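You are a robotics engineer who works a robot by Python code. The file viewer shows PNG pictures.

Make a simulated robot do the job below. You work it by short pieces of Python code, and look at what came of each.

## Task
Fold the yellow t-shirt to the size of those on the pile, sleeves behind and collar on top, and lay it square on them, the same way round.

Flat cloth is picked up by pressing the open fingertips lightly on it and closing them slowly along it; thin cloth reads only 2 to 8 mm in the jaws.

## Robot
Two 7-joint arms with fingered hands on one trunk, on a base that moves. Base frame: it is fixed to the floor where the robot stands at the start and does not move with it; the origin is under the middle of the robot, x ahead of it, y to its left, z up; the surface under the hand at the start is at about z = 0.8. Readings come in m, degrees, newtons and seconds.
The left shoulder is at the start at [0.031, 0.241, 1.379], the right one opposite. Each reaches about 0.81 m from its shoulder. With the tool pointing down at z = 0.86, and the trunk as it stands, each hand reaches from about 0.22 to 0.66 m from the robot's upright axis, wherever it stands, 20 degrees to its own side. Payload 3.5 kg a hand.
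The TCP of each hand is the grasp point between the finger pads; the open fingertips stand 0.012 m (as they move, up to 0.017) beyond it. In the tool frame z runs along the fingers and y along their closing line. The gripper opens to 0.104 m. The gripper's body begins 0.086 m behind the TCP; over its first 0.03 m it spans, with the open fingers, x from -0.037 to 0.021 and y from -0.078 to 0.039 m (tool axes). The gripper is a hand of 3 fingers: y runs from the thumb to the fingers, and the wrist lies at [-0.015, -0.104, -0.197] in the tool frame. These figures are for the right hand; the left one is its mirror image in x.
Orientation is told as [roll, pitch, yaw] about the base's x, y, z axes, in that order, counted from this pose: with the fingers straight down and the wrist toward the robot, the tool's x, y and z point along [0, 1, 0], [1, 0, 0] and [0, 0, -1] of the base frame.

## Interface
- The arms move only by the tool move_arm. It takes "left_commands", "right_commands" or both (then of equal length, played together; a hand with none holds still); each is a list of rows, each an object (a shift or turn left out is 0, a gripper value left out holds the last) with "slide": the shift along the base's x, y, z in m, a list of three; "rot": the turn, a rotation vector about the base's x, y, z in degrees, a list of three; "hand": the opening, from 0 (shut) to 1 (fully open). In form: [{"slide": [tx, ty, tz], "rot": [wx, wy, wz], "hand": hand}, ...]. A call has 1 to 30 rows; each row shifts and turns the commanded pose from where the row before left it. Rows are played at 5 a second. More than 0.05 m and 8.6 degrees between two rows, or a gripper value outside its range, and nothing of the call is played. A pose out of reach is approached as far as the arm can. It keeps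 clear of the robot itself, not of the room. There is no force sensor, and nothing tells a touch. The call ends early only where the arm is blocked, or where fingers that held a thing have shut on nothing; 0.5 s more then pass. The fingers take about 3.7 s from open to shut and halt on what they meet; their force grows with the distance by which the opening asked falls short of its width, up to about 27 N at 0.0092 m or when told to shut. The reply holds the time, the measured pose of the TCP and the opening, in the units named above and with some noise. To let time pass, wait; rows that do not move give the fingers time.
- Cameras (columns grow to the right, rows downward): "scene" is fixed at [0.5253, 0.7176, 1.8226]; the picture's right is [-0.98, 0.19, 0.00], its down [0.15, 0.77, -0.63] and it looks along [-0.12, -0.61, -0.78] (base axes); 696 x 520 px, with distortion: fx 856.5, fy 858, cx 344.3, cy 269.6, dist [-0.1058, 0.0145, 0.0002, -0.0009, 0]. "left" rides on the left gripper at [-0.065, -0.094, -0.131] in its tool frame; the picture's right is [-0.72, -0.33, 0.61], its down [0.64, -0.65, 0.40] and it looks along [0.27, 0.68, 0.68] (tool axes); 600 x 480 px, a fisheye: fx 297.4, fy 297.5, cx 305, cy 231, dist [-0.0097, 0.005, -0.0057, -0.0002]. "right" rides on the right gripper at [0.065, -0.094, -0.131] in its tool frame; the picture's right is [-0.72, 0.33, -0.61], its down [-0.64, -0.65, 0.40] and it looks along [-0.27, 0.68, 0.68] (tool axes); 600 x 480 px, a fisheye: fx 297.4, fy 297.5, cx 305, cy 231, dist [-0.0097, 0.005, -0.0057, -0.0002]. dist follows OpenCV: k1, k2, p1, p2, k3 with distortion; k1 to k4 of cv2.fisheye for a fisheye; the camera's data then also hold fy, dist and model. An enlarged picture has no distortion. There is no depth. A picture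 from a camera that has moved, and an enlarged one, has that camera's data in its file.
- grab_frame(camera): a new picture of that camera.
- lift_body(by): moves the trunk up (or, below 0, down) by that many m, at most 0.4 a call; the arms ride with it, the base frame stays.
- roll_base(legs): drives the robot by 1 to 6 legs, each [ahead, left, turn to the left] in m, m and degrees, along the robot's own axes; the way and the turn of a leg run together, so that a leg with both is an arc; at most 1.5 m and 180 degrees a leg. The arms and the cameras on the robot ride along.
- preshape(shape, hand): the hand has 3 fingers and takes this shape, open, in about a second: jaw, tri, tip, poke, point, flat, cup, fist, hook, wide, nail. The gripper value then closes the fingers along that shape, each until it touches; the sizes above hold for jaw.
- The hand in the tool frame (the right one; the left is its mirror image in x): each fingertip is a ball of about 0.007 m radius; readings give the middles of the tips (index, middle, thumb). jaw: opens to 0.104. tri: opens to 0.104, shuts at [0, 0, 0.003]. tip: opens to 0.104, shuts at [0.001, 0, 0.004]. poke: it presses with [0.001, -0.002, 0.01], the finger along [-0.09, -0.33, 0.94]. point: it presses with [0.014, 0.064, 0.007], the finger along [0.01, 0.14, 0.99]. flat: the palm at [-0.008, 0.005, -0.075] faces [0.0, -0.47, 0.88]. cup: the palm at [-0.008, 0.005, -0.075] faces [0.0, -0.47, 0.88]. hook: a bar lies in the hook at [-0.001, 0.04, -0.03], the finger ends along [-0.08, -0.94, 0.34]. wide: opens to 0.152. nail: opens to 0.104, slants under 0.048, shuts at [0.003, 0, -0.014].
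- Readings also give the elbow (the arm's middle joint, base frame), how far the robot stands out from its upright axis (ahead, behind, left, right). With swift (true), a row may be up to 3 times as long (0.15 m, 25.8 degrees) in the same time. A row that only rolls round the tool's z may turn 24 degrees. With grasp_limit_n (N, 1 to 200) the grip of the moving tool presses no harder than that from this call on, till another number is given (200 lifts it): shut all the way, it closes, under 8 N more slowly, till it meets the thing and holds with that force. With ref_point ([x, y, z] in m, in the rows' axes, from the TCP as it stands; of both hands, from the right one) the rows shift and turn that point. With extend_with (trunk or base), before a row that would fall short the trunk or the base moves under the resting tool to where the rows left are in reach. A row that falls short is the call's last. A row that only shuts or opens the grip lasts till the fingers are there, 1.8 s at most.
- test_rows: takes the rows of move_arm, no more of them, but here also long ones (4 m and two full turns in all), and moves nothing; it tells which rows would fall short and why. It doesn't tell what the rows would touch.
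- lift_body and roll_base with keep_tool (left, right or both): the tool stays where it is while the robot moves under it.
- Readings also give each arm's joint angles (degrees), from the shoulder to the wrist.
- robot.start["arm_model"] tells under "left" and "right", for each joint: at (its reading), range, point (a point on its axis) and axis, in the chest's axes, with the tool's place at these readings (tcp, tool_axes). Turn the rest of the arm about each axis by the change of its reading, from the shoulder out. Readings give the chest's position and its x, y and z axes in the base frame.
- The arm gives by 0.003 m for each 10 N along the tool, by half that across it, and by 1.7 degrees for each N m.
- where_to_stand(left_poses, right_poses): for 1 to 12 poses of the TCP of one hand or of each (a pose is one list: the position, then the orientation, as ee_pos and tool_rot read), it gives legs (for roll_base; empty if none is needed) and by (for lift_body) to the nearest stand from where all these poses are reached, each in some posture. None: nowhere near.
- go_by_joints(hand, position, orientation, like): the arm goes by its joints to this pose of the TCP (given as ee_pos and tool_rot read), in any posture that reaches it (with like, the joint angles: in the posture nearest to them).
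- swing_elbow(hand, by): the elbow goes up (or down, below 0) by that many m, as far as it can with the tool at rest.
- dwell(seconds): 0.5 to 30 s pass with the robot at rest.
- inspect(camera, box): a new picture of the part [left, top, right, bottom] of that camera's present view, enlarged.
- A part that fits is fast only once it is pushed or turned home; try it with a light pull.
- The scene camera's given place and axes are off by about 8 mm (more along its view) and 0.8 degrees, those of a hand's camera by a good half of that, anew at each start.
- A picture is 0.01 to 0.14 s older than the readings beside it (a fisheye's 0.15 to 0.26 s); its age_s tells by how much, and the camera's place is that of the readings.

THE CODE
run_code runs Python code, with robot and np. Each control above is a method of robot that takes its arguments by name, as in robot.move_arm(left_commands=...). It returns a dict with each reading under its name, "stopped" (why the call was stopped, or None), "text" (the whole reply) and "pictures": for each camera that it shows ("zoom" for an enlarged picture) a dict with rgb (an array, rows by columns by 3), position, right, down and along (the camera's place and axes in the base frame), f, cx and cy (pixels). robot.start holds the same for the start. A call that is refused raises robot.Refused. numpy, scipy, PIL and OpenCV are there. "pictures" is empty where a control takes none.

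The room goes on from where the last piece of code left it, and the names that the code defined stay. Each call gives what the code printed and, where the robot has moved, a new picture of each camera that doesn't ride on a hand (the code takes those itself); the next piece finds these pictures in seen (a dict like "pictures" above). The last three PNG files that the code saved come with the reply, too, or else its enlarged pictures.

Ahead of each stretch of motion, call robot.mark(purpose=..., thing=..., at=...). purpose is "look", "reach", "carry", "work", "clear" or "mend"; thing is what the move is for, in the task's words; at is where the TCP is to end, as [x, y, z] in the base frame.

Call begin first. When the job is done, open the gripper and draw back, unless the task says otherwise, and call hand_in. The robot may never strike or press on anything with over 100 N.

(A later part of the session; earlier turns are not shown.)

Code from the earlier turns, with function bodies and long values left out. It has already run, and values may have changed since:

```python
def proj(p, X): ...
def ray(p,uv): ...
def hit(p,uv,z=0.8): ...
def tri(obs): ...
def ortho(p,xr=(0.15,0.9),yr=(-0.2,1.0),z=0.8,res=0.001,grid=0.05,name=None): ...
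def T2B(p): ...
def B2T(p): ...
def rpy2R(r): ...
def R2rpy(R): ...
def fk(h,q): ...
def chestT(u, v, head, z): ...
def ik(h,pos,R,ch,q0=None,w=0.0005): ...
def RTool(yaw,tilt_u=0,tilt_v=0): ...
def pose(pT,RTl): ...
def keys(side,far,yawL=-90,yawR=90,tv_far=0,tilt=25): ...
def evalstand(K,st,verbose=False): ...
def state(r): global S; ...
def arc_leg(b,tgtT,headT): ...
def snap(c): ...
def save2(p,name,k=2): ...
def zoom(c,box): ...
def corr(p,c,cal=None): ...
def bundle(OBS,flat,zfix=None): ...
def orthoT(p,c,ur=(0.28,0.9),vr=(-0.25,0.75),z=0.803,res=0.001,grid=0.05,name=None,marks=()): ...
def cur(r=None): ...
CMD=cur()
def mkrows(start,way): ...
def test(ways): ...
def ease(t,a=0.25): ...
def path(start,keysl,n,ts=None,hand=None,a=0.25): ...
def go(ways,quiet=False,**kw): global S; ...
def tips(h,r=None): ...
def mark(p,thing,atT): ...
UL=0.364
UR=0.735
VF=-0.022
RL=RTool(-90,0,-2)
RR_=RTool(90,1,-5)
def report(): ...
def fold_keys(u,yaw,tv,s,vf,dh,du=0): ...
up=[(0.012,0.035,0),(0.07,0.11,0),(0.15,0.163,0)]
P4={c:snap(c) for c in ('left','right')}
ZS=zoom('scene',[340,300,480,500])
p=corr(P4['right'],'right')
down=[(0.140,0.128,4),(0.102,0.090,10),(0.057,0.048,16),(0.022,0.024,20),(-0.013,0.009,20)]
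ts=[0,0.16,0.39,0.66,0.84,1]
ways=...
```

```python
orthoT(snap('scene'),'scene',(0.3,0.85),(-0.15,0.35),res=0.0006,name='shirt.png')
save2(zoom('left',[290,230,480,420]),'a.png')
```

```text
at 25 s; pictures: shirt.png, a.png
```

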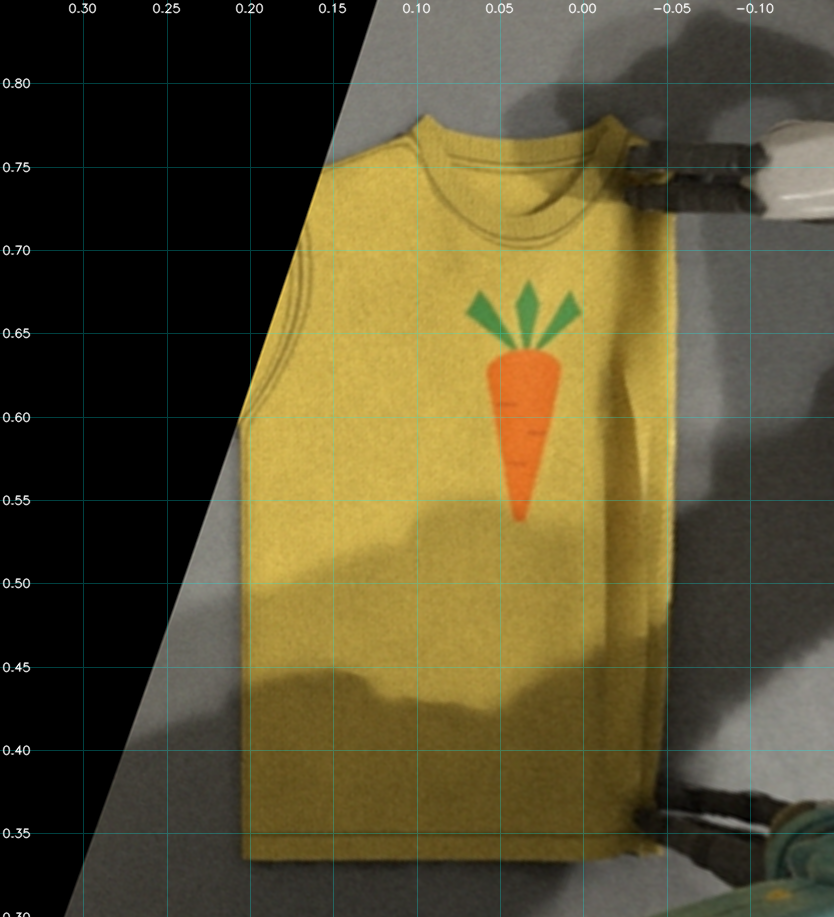

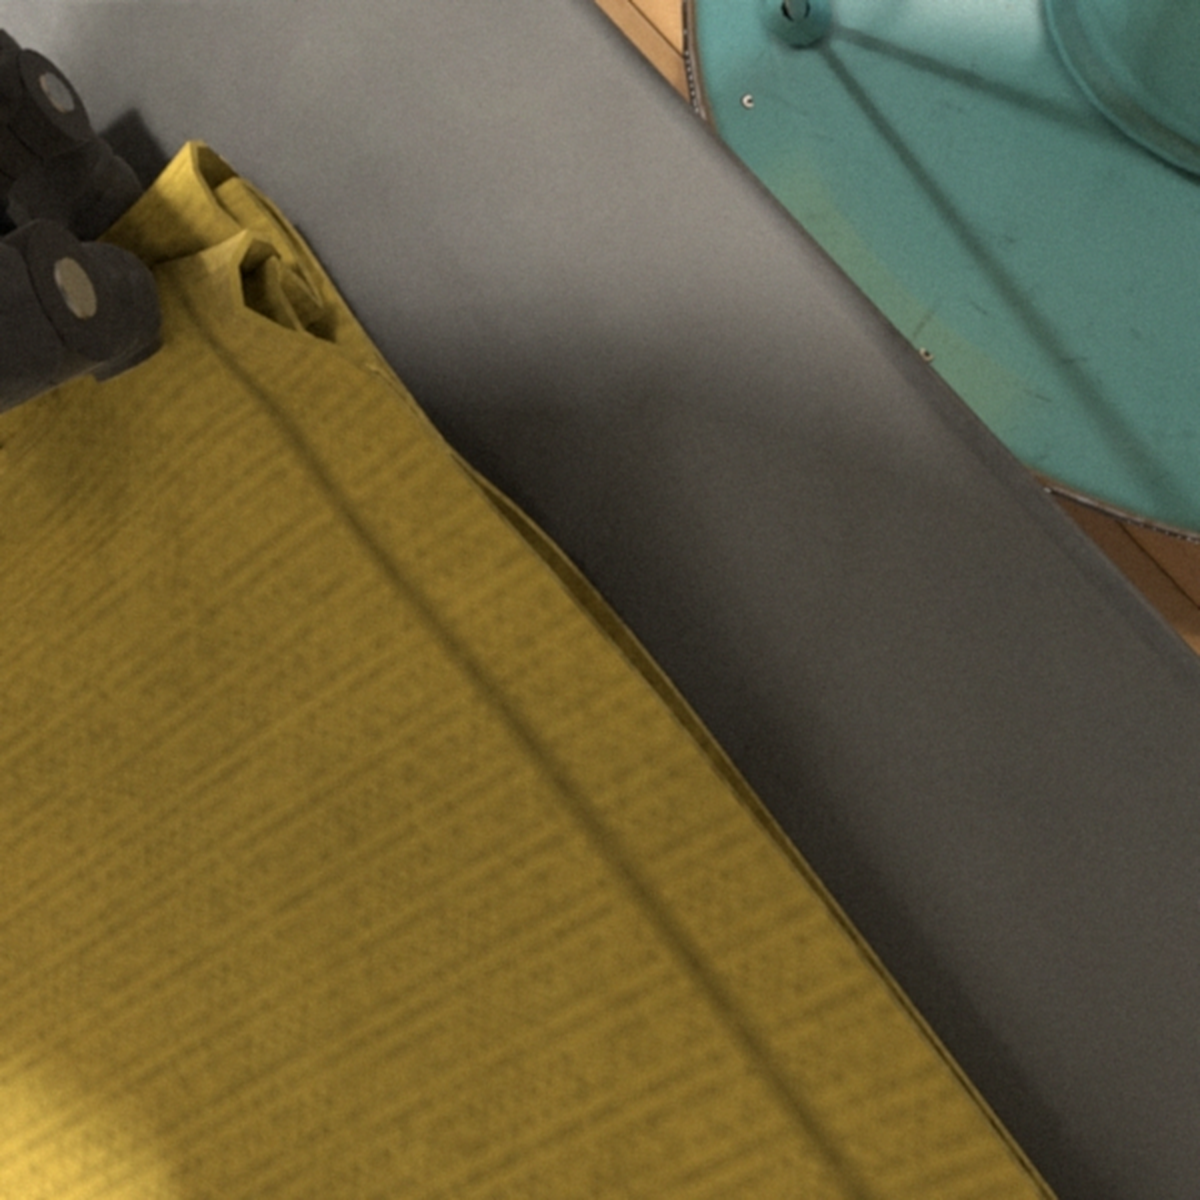

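```python
VF2=0.132; UL2=0.361; UR2=0.731
rel=[(0.003,0.001,20,0.1),(0.007,0.002,19,0.18),(0.013,0.003,17,0.25),(0.020,0.004,14,0.3),(0.027,0.006,11,0.35),(0.033,0.013,8,0.4),(0.035,0.028,6,0.44)]
ways={}
for h,yaw,tv,u2,R2 in (('left',-90,-2,UL2,RL),('right',90,-5,UR2,RR_)):
    p0=CMD[h][0]
    w=[(p0+[0,-d,dz],RTool(yaw,t,tv),hd) for d,dz,t,hd in rel]
    w+=path(w[-1],[([p0[0],-0.045,0.872],RTool(yaw,4,tv)),([u2,0.07,0.865],RTool(yaw,1,tv)),([u2,VF2,0.838],R2)],10,ts=[0,0.2,0.68,1],hand=0.45,a=0.15)
    ways[h]=w
if 'every row is in reach' in test(ways)['text']:
    mark('clear','yellow t-shirt',ways['right'][6][0])
    go({h:w[:7] for h,w in ways.items()},quiet=True)
    mark('reach','yellow t-shirt',[UR2,VF2,0.812])
    go({h:w[7:] for h,w in ways.items()})
    orthoT(snap('scene'),'scene',(0.3,0.85),(-0.15,0.35),res=0.0006,name='shirt.png')
    save2(snap('left'),'l.png'); save2(snap('right'),'r.png')
```

```text
every row is in reach
left fingertips at the last pose, as now bent (base frame): [[0.334, 0.173, 0.831], [0.35, 0.18, 0.834], [0.336, 0.187, 0.835]]
right fingertips at the last pose, as now bent (base frame): [[0.697, 0.243, 0.832], [0.716, 0.244, 0.835], [0.706, 0.233, 0.836]]
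left T [0.3618 0.1321 0.8368] rot [2.2, 0.2, -81.7] w 0.0454 q [51.5, 20.8, -81.7, 106.0, 70.9, -62.8, -43.5] elbowT [0.18 0.44 1.04]
right T [0.7311 0.1326 0.8361] rot [-5.0, -1.0, 98.3] w 0.0467 q [48.0, 20.3, -25.4, 56.4, 60.8, -66.4, -60.5] elbowT [ 0.5  -0.13  1.05]
base T [0.105 0.034] 29.0 chest [0.1241, 0.0689, 1.2445] t 29.9 stopped None
at 30 s; pictures: scene, shirt.png, l.png, r.png
```

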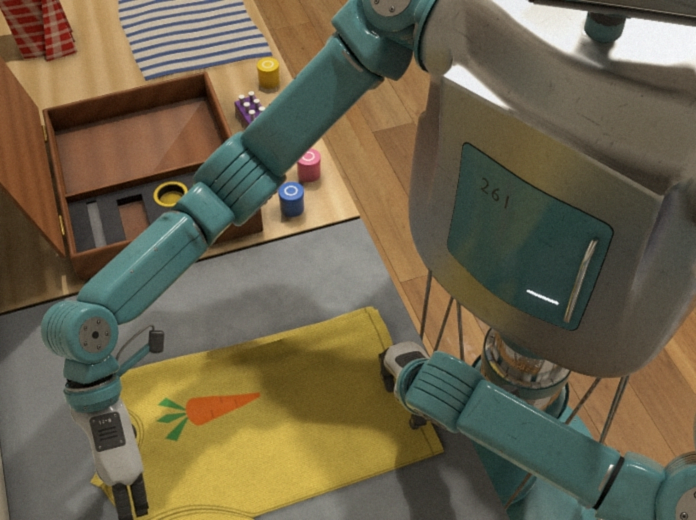

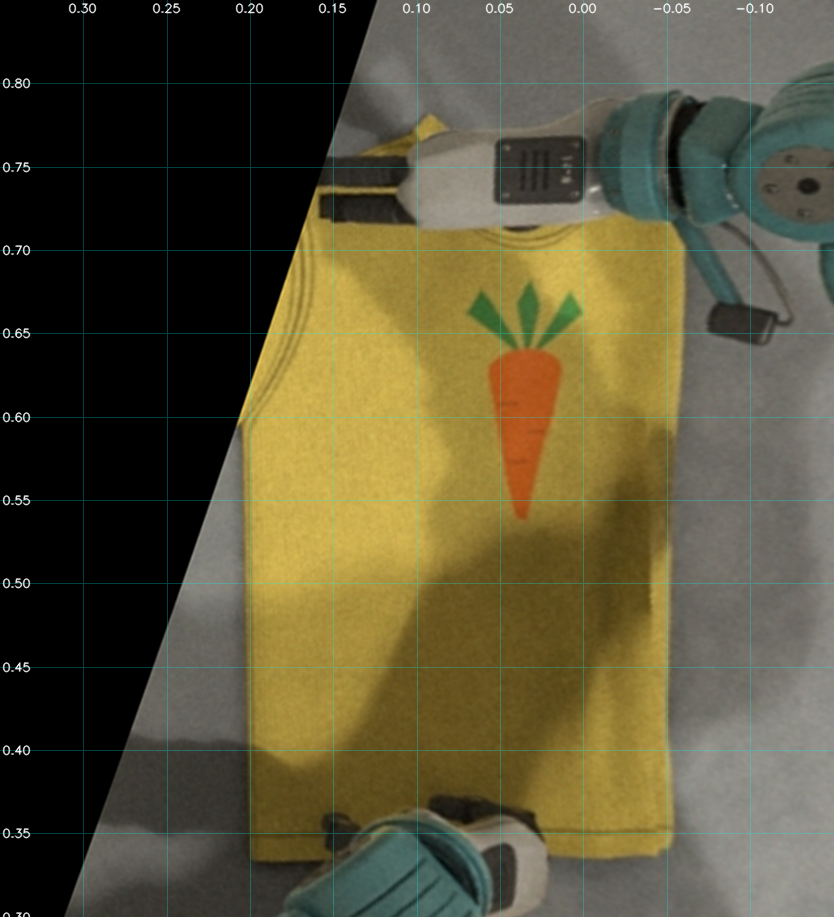

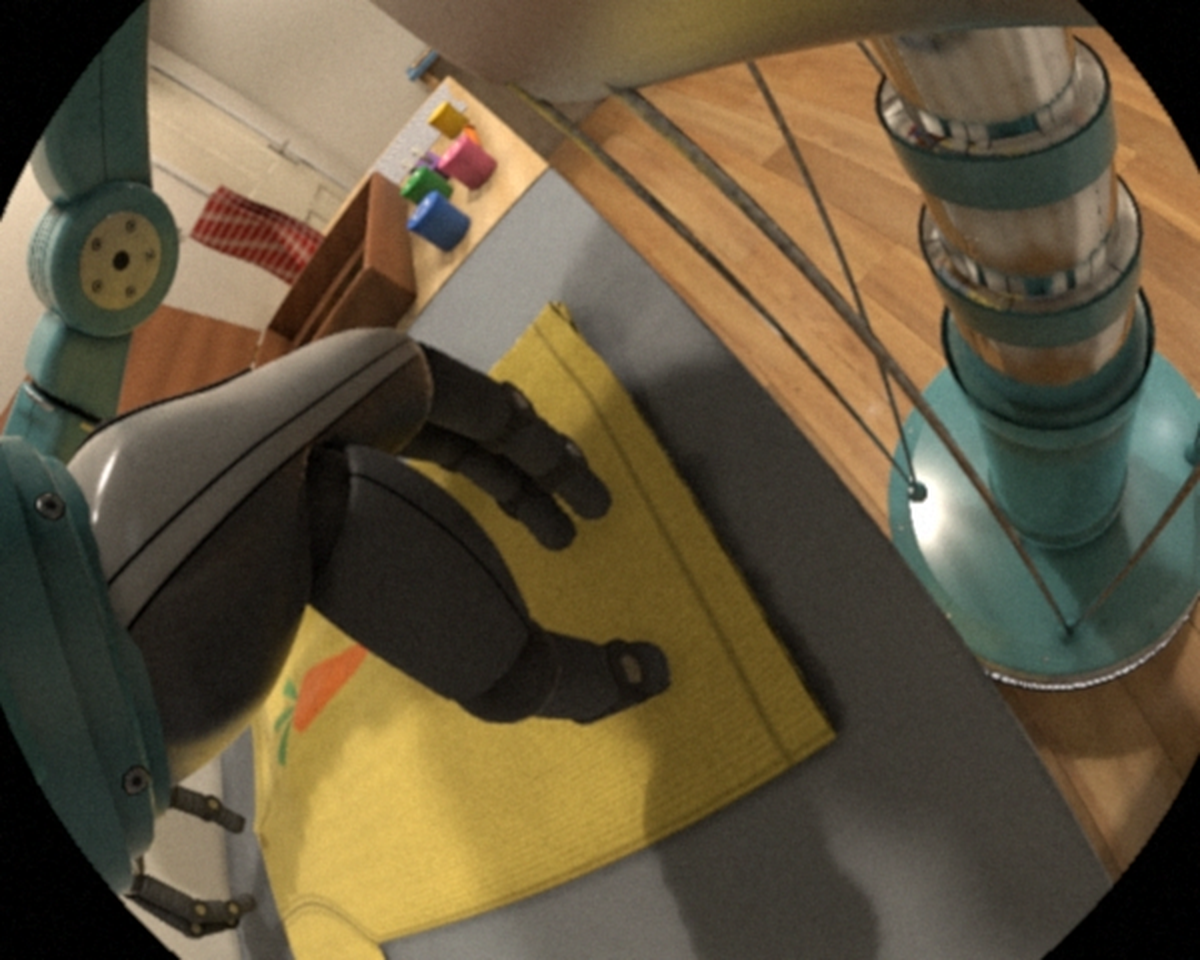

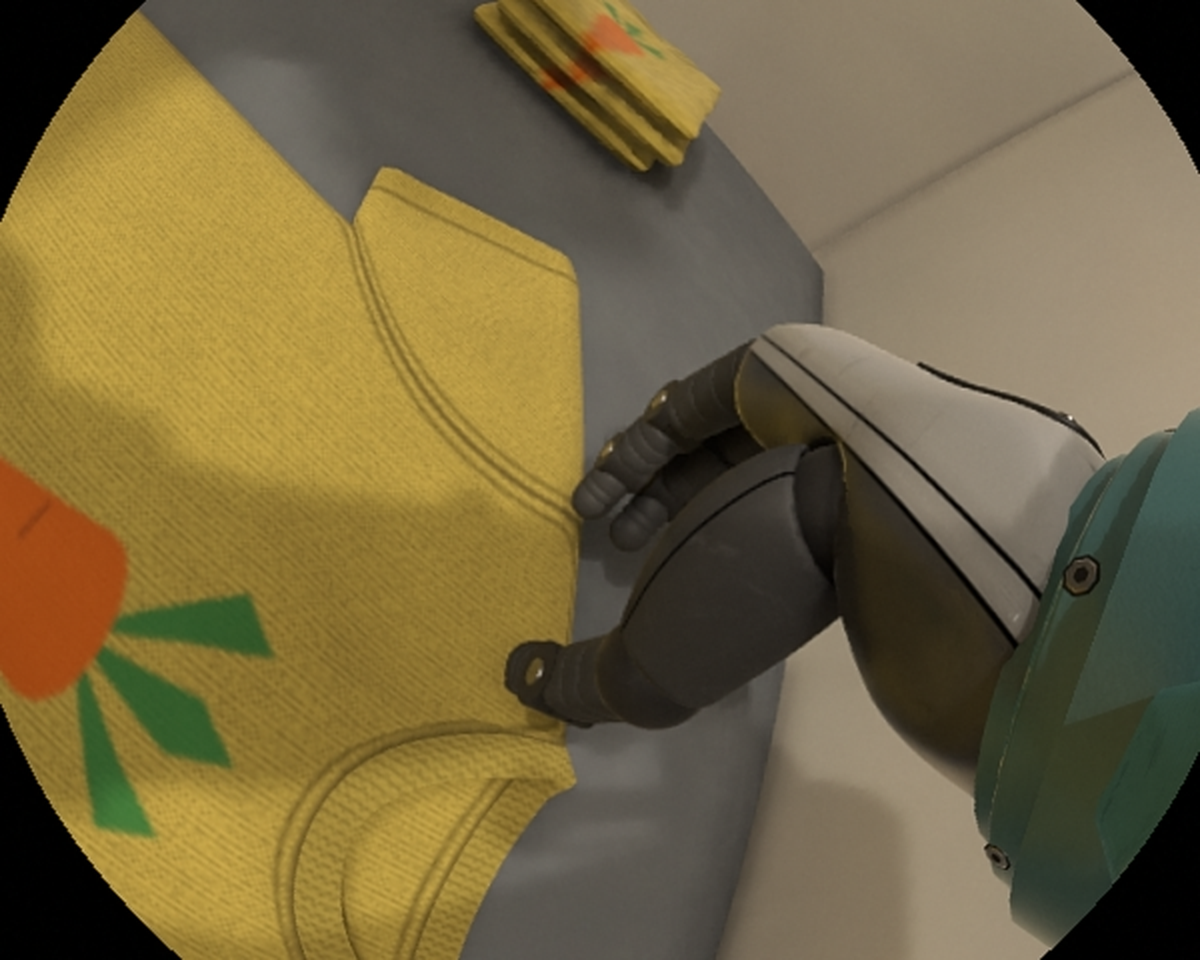

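```python
VL2=0.133; VR2=0.129; UL2=0.360; UR2=0.728
t=test({h:[([u,v,0.8115],R,0),([u,0.07,0.90],R),([u,-0.045,0.958],R),([u,-0.02,0.91],RTool(yaw,-8,tv)),([u,0.11,0.82],RTool(yaw,-20,tv)),([u,0.145,0.85],RTool(yaw,-6,tv))] for h,u,v,R,yaw,tv in (('left',UL2,VL2,RL,-90,-2),('right',UR2,VR2,RR_,90,-5))})
if 'every row is in reach' in t['text']:
    go({'left':path(CMD['left'],[([UL2,VL2,0.8115],RL)],5),'right':path(CMD['right'],[([UR2,VR2,0.8115],RR_)],5)},quiet=True); report()
    mark('work','yellow t-shirt',[UR2,VR2,0.812])
    hs=list(np.linspace(0.45,0,13)[1:])+[0,0]
    go({'left':path(CMD['left'],[([UL2,VL2,0.812],RL)],14,hand=hs),'right':path(CMD['right'],[([UR2,VR2,0.812],RR_)],14,hand=hs)},quiet=True); report()
    orthoT(snap('scene'),'scene',(0.3,0.85),(-0.15,0.35),res=0.0006,name='shirt.png')
    save2(zoom('left',[230,140,440,390]),'a.png'); save2(snap('right'),'b.png')
```

```text
left hand would fall short: row 3, 4 (row 3: the arm would meet the robot's body; short by 0.052 m and 0.0 degrees; another posture of the arm reaches the last pose; with extend_with the robot looks for a place from which the rows are in reach)
left fingertips at the last pose, as now bent (base frame): [[0.334, 0.164, 0.848], [0.351, 0.167, 0.848], [0.331, 0.225, 0.842]]
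right fingertips at the last pose, as now bent (base frame): [[0.69, 0.277, 0.841], [0.707, 0.28, 0.842], [0.706, 0.218, 0.849]]
at 30 s; pictures: scene
```

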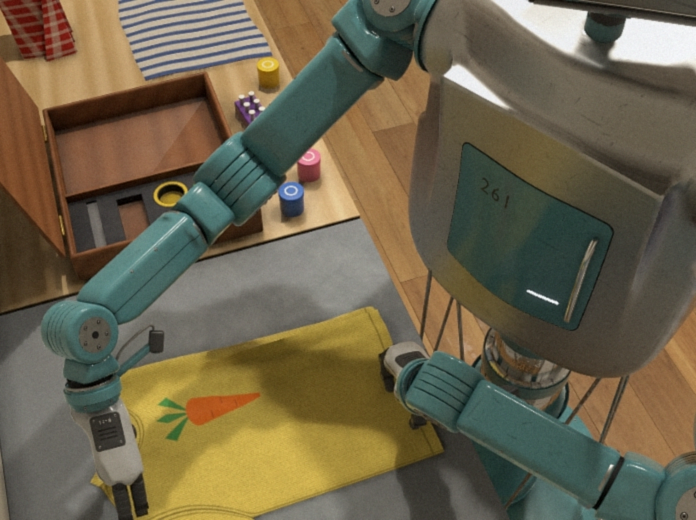

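```python
for yaw,tu,tv in [(-90,0,12),(-90,-10,10),(-90,-15,0),(-90,-10,18),(-100,-10,8),(-90,-20,10)]:
    print(yaw,tu,tv,end=': ')
    w=[([UL2,VL2,0.8115],RL,0),([UL2,0.07,0.90],RTool(yaw,tu*0.6,tv*0.6)),([UL2,-0.045,0.958],RTool(yaw,tu,tv)),([UL2,-0.02,0.91],RTool(yaw,min(tu,-8),tv)),([UL2,0.11,0.82],RTool(-90,-20,-2))]
    print(robot.test_rows(left_commands=mkrows(CMD['left'],w))['text'].split('\n')[0][:170])
```

```text
-90 0 12: every row is in reach
-90 -10 10: every row is in reach
-90 -15 0: every row is in reach
-90 -10 18: every row is in reach
-100 -10 8: every row is in reach
-90 -20 10: every row is in reach
at 30 s; pictures: scene
```

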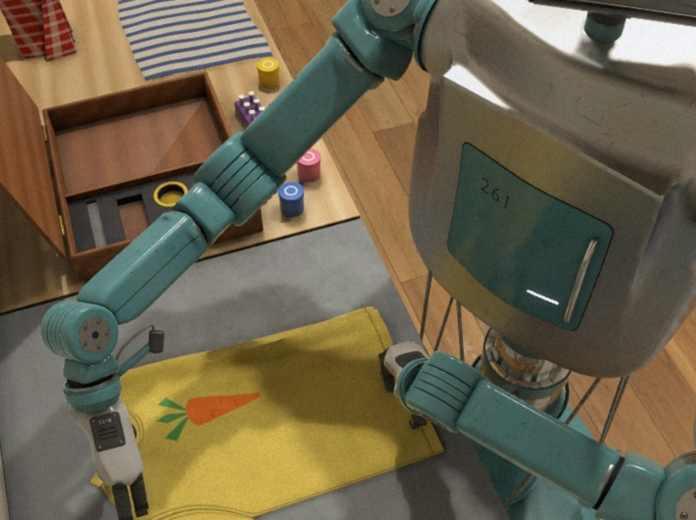

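```python
go({'left':path(CMD['left'],[([UL2,VL2,0.8115],RL)],5),'right':path(CMD['right'],[([UR2,VR2,0.8115],RR_)],5)},quiet=True); report()
mark('work','yellow t-shirt',[UR2,VR2,0.812])
hs=list(np.linspace(0.45,0,13)[1:])+[0,0]
go({'left':path(CMD['left'],[([UL2,VL2,0.812],RL)],14,hand=hs),'right':path(CMD['right'],[([UR2,VR2,0.812],RR_)],14,hand=hs)},quiet=True); report()
orthoT(snap('scene'),'scene',(0.3,0.85),(-0.15,0.35),res=0.0006,name='shirt.png')
save2(zoom('left',[230,140,440,390]),'a.png'); save2(snap('right'),'b.png')
```

```text
left meas-cmd [ 0.9 -0.9  1.4] rot err [-0.  -0.3 -0.1] w 0.0464 tips [[-0.0066, 0.0289, 0.004], [0.0111, 0.03, 0.0041], [-0.0006, -0.0306, 0.0033]] tip z [0.8086 0.8092 0.8096]
right meas-cmd [0.5 1.3 2.1] rot err [-0.  -0.1 -0. ] w 0.0464 tips [[0.006, 0.0301, 0.0041], [-0.0107, 0.0302, 0.0043], [-0.0009, -0.031, 0.0035]] tip z [0.8095 0.8108 0.8097]
left meas-cmd [-0.1 -1.5  0.6] rot err [-0.2  0.1 -0.1] w 0.0058 tips [[-0.0018, 0.0081, 0.0028], [0.0115, 0.0079, 0.0023], [0.0032, -0.0048, -0.0005]] tip z [0.8098 0.8107 0.8132]
right meas-cmd [0.2 1.1 1.2] rot err [ 0.2 -0.1 -0.1] w 0.0058 tips [[0.0127, 0.0064, 0.0013], [-0.012, 0.0093, 0.0028], [0.0032, -0.0048, 0.0007]] tip z [0.8109 0.8117 0.8121]
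at 37 s; pictures: scene, shirt.png, a.png, b.png
```

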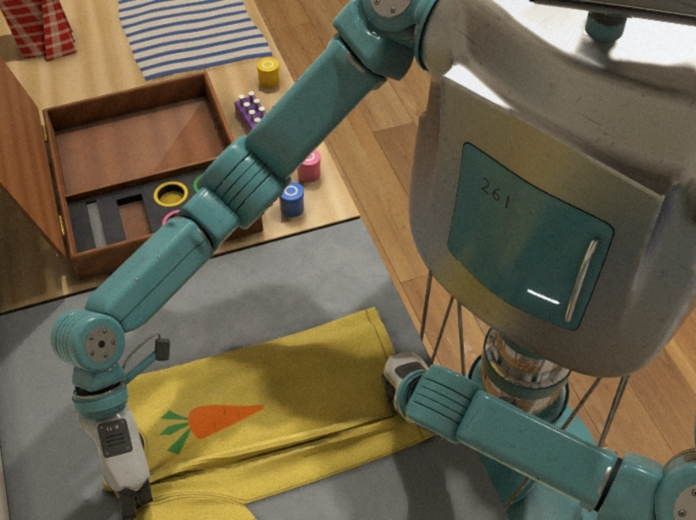

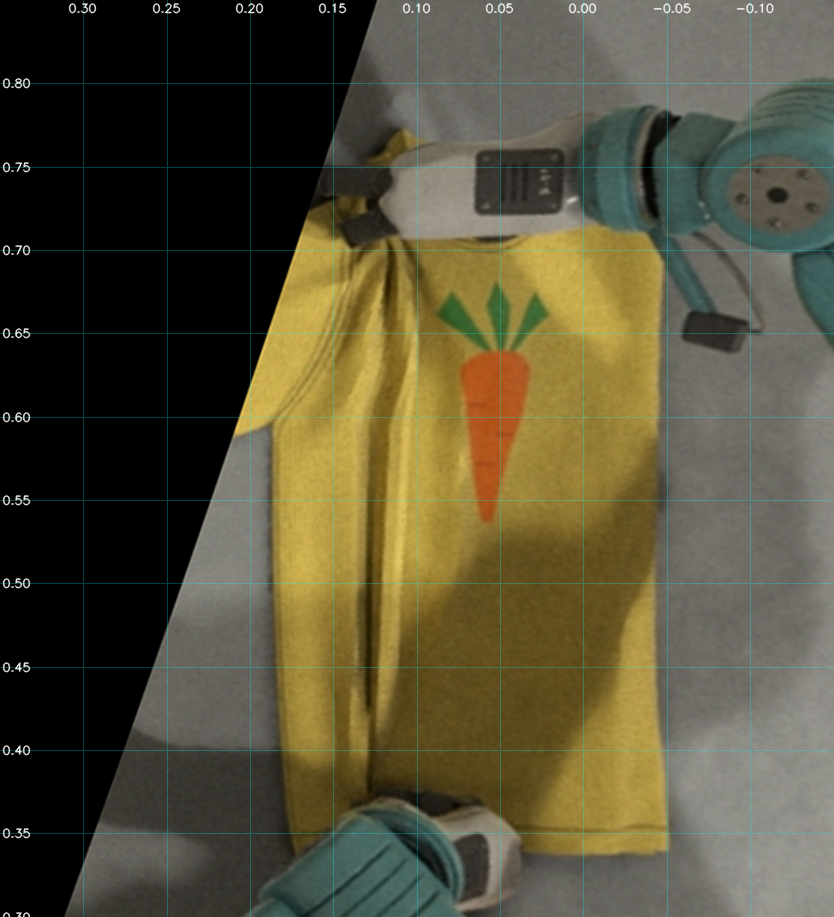

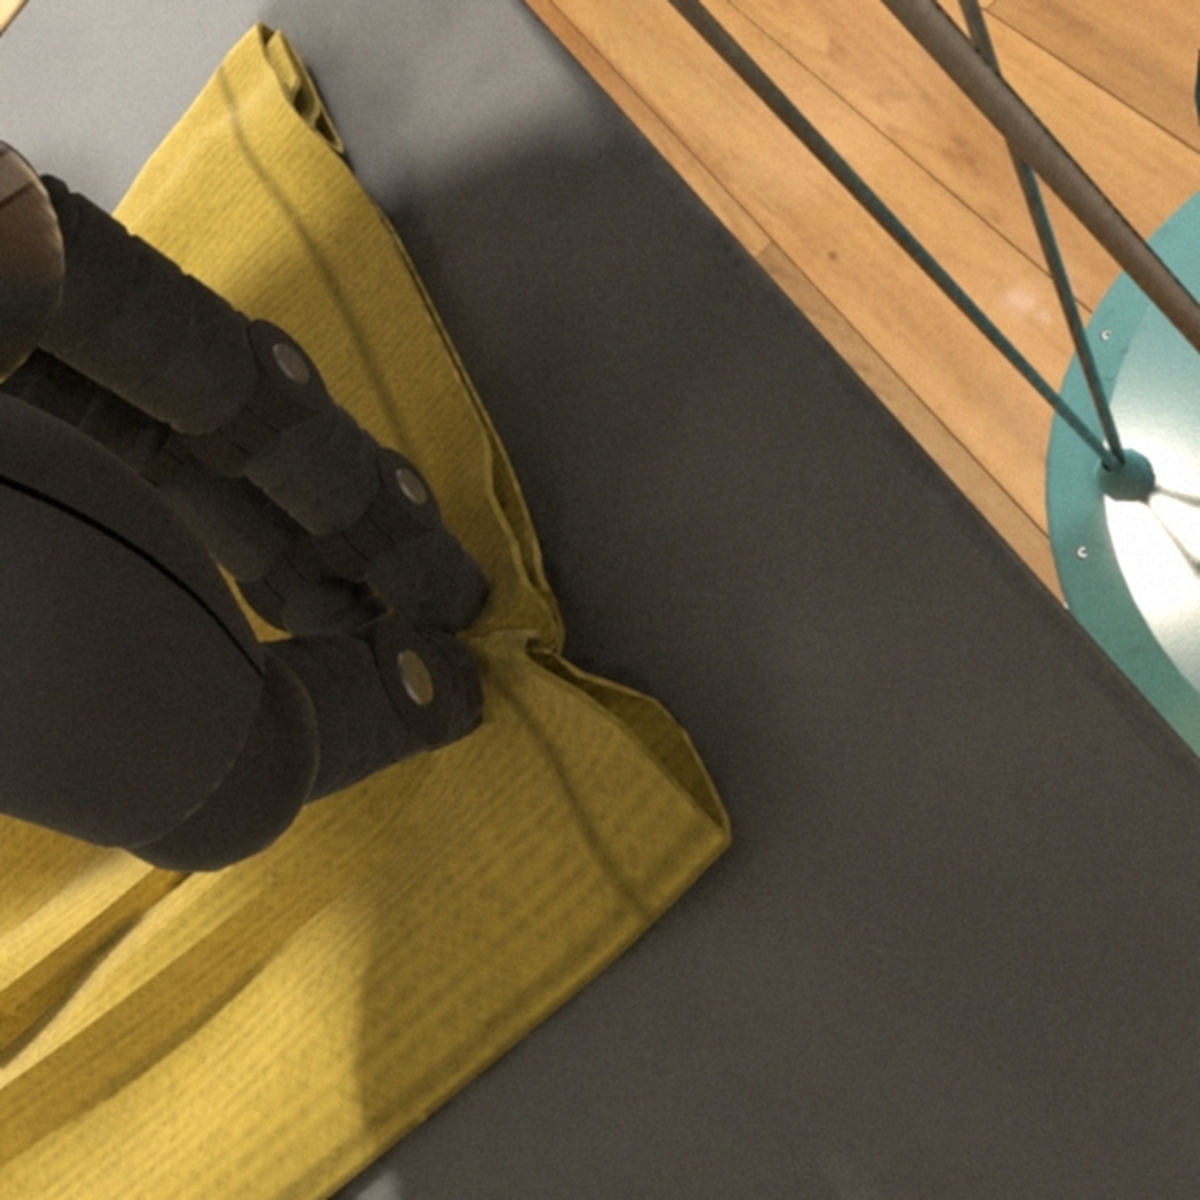

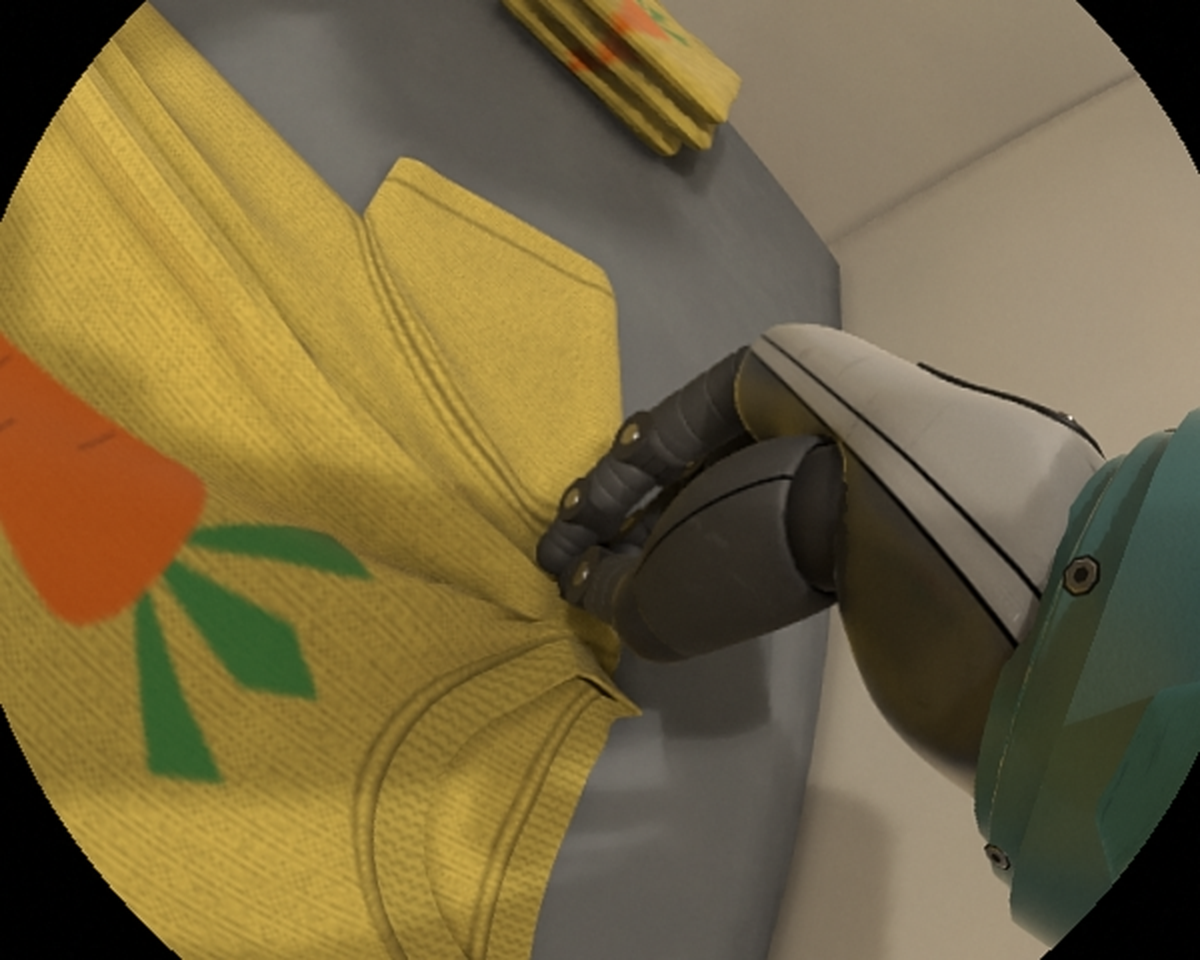

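```python
mark('work','yellow t-shirt',[UR2,-0.045,0.958])
def K2(h,v,z,t,tv=None,du=0):
    if h=='left': return ([UL2-du,v+0.002,z],RTool(-90,t,-2 if tv is None else tv))
    return ([UR2+du,v-0.002,z],RTool(90,t,-5))
go({h:path(CMD[h],[K2(h,0.112,0.85,-3,0)],5) for h in ('left','right')},quiet=True); report()
save2(zoom('left',[230,170,440,390]),'a.png'); save2(zoom('right',[170,190,380,390]),'b.png')
```

```text
left meas-cmd [ 0.7 -0.5 -1.7] rot err [ 0.  -0.1  0. ] w 0.0016 tips [[-0.0072, 0.0063, 0.0033], [0.011, 0.0079, 0.0029], [0.0007, -0.0021, 0.0013]] tip z [0.8453 0.8458 0.8469]
right meas-cmd [ 0.2 -0.2 -1.6] rot err [-0.3  0.   0. ] w 0.0016 tips [[0.0049, 0.0029, 0.0028], [-0.0119, 0.0083, 0.0029], [-0.0014, 0.0005, -0.0006]] tip z [0.845  0.8461 0.8491]
at 38 s; pictures: scene, a.png, b.png
```

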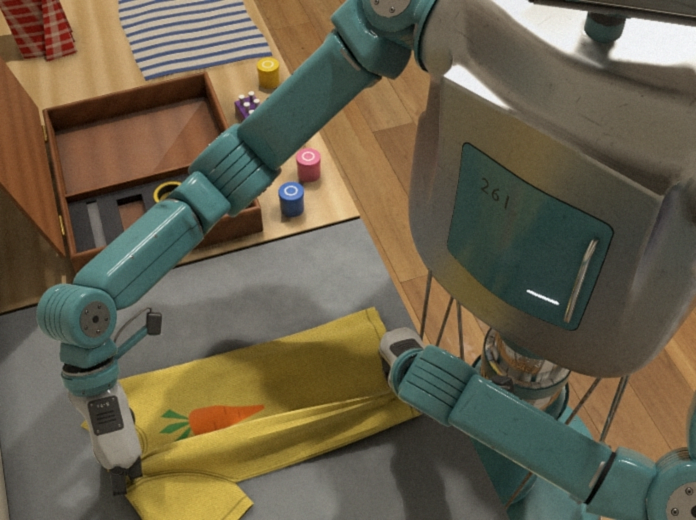

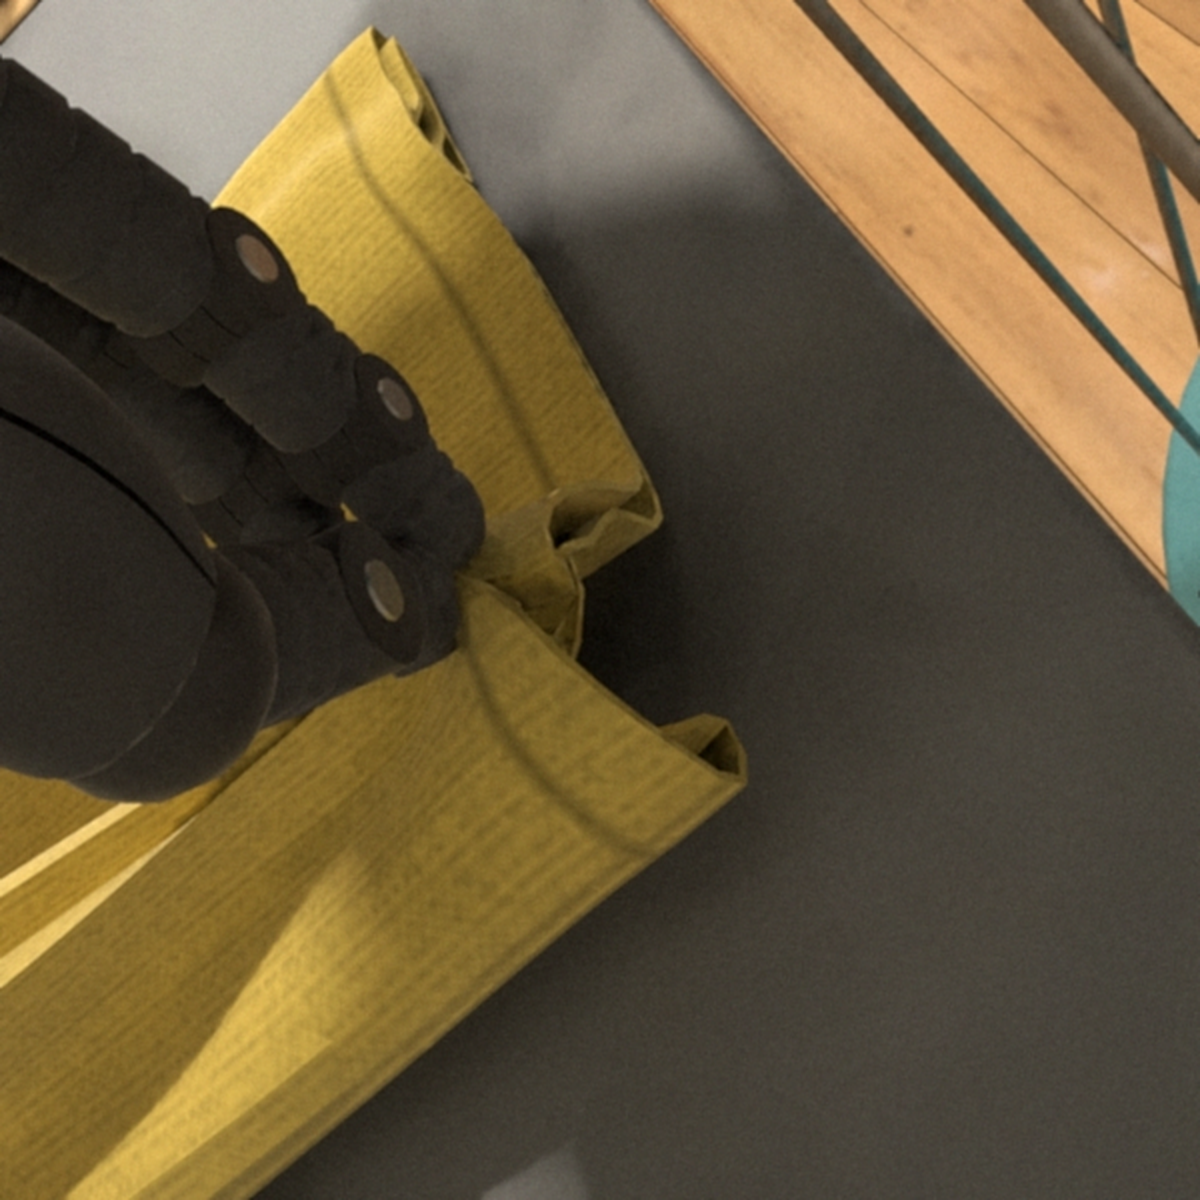

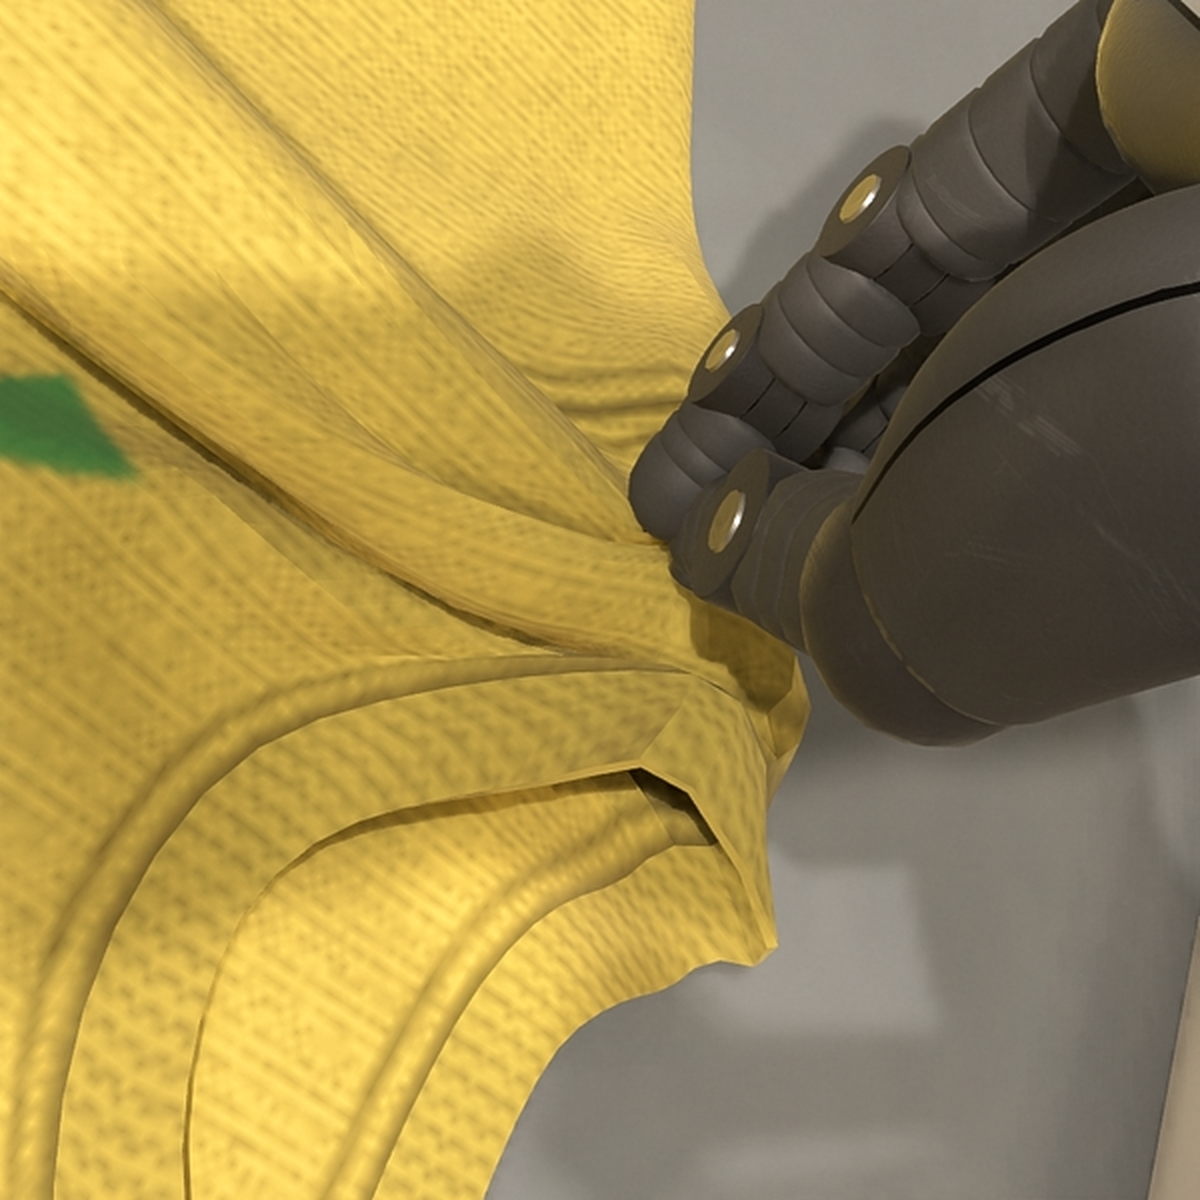

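```python
ZA=zoom('left',[230,170,440,390]); ZB=zoom('right',[170,190,380,390])
def hitT(p,c,uv,z,k=2): return B2T(hit(corr(p,c),(np.array(uv)-0.5*(k-1))/k,z))
print('left tips',tips('left').round(3)); print('right tips',tips('right').round(3))
print('hem corner L',hitT(ZA,'left',(745,782),0.806).round(3),'hem corner R',hitT(ZA,'left',(372,30),0.81).round(3),'hem foot',hitT(ZA,'left',(660,515),0.805).round(3))
print('collar tip',hitT(ZB,'right',(775,945),0.808).round(3))
ZS=zoom('scene',[70,330,290,520]); save2(ZS,'a.png')
ZS2=zoom('scene',[300,290,470,460]); save2(ZS2,'b.png'); save2(snap('right'),'r.png')
```

```text
left tips [[0.353 0.107 0.845]
 [0.372 0.105 0.846]
 [0.361 0.116 0.847]]
right tips [[0.724 0.113 0.845]
 [0.74  0.118 0.846]
 [0.73  0.11  0.849]]
hem corner L [0.348 0.141 0.806] hem corner R [ 0.343 -0.042  0.81 ] hem foot [0.341 0.101 0.805]
collar tip [0.789 0.09  0.808]
at 38 s; pictures: a.png, b.png, r.png
```

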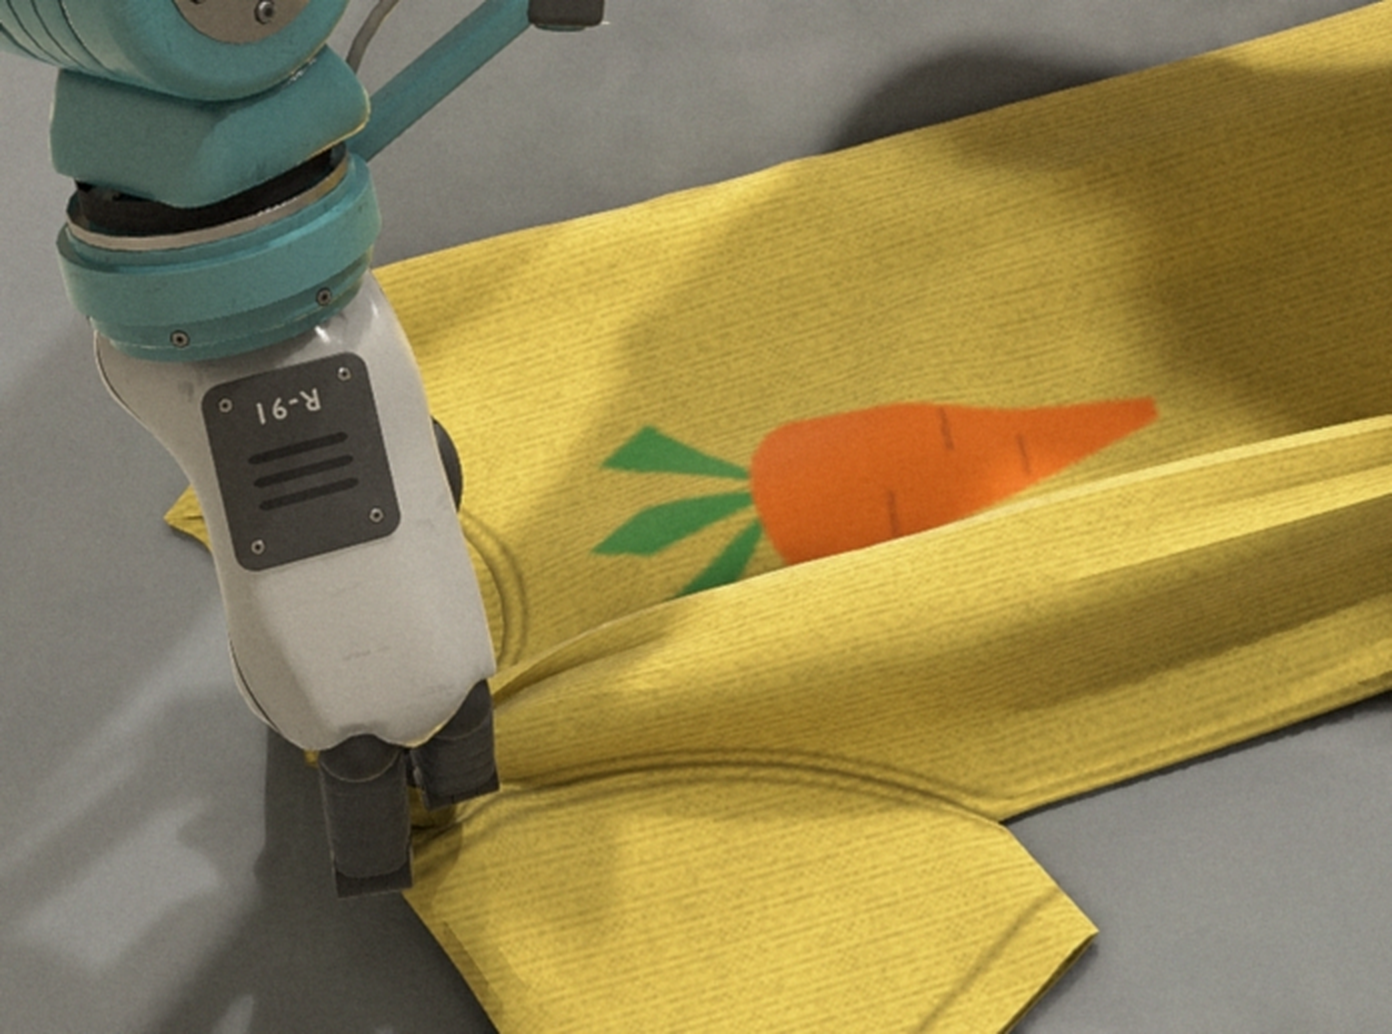

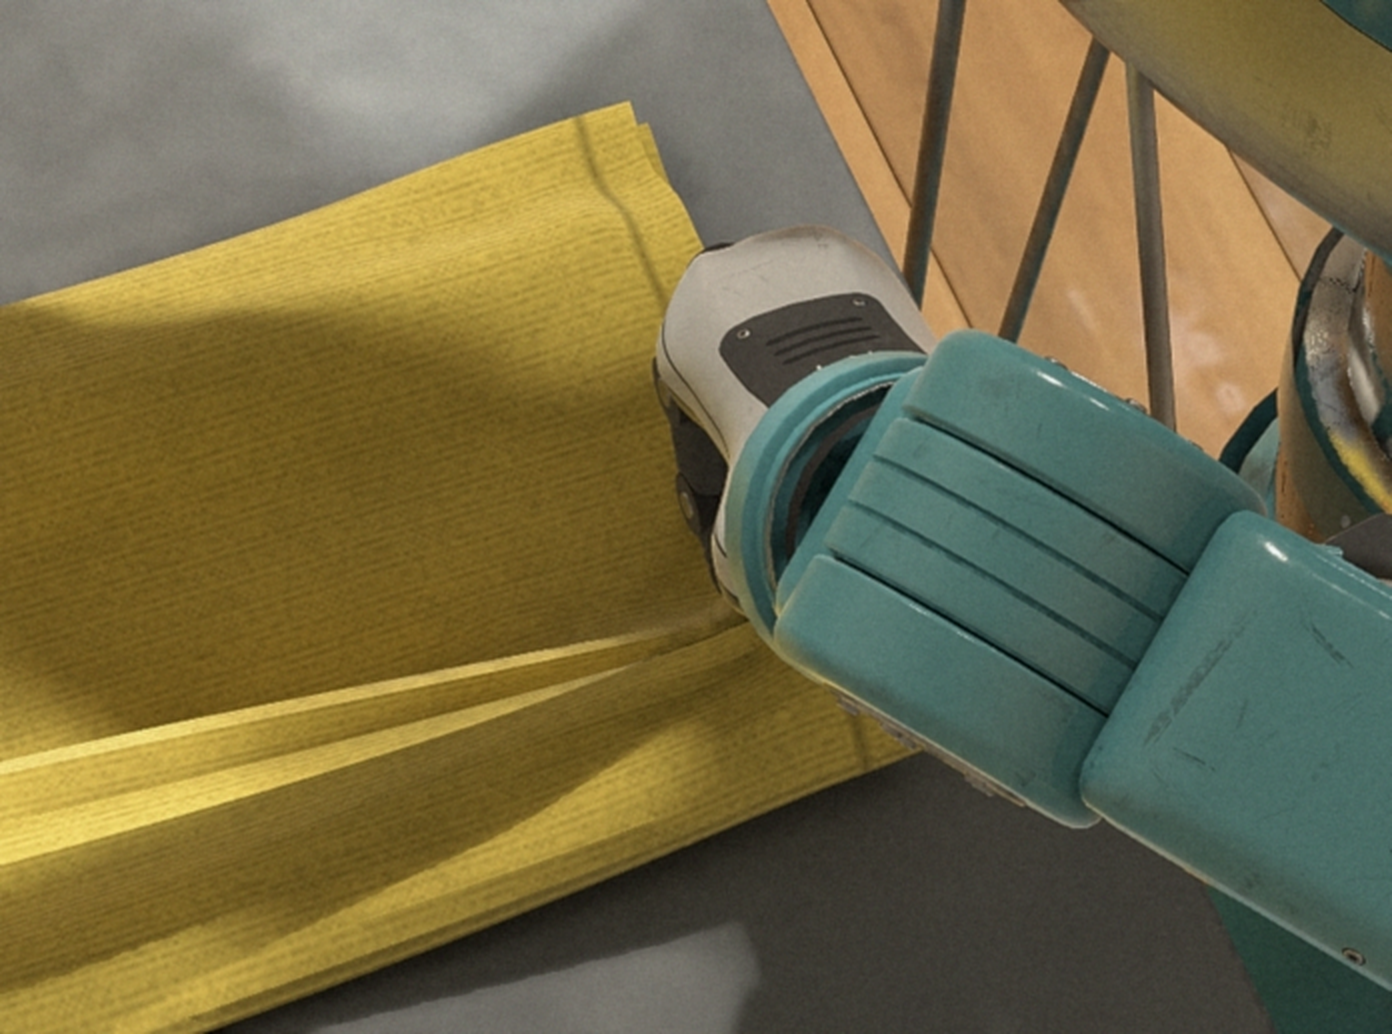

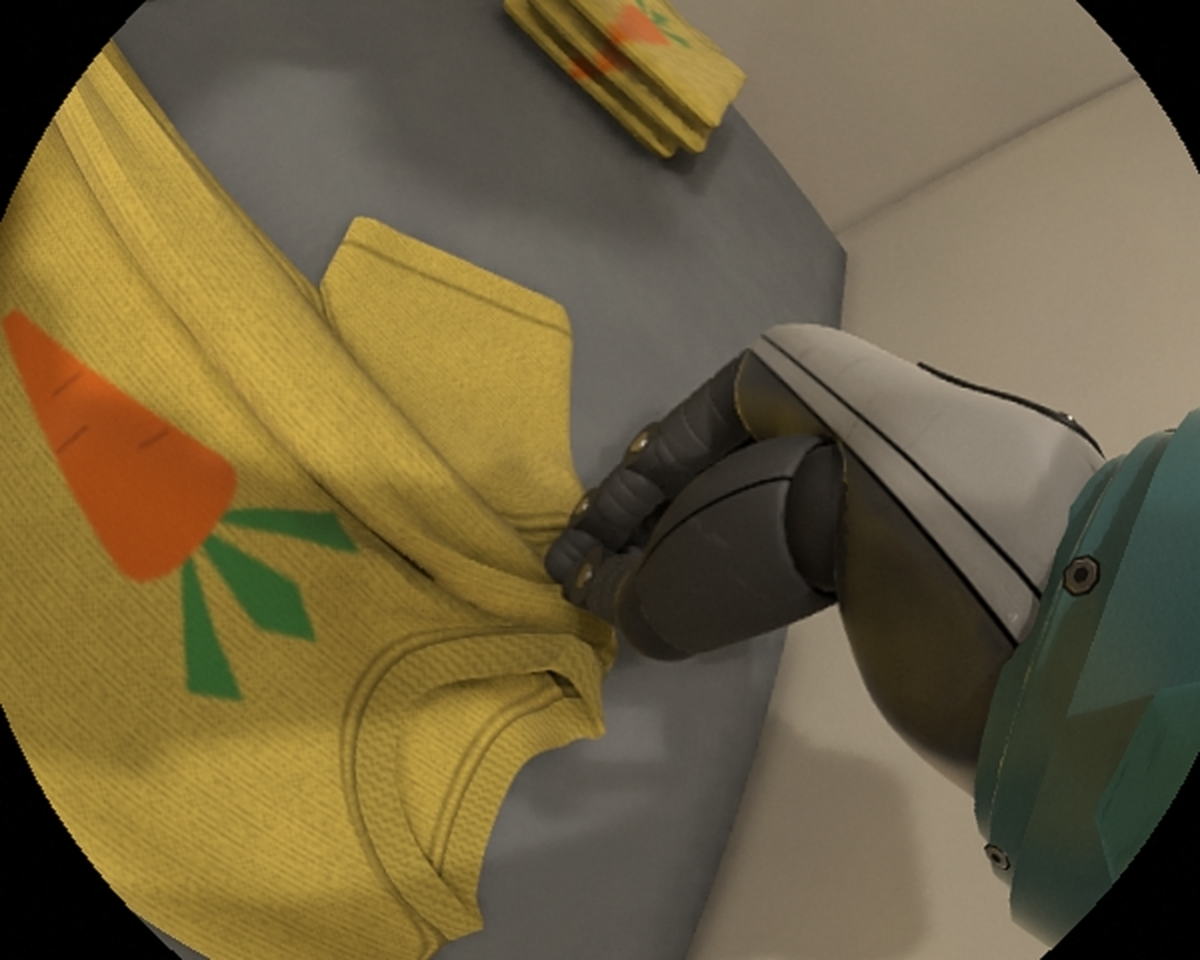

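```python
ways={h:path(CMD[h],[K2(h,0.055,0.915,-10,3,0.001),K2(h,-0.022,0.963,-15,5,0.001)],13,ts=[0,0.5,1]) for h in ('left','right')}
if 'every row is in reach' in test(ways)['text']:
    go(ways)
    P5={c:snap(c) for c in ('left','right')}; save2(P5['left'],'l.png'); save2(P5['right'],'r.png')
    ZS=zoom('scene',[60,240,460,500]); save2(ZS,'a.png')
```

```text
every row is in reach
left fingertips at the last pose, as now bent (base frame): [[0.352, 0.024, 0.96], [0.37, 0.025, 0.959], [0.359, 0.034, 0.96]]
right fingertips at the last pose, as now bent (base frame): [[0.72, 0.083, 0.958], [0.736, 0.091, 0.957], [0.727, 0.083, 0.961]]
left T [ 0.3591 -0.0206  0.9613] rot [-5.0, -15.0, -81.7] w 0.0016 q [54.1, 0.6, -76.1, 104.4, 78.4, -64.7, -27.7] elbowT [0.25 0.36 1.05]
right T [ 0.729  -0.0239  0.9608] rot [-5.3, 15.1, 98.3] w 0.0016 q [48.6, 41.5, -22.5, 83.6, 63.3, -94.0, -47.3] elbowT [ 0.51 -0.23  1.09]
base T [0.105 0.034] 29.0 chest [0.1241, 0.069, 1.2445] t 41.4 stopped None
at 42 s; pictures: scene, l.png, r.png, a.png
```

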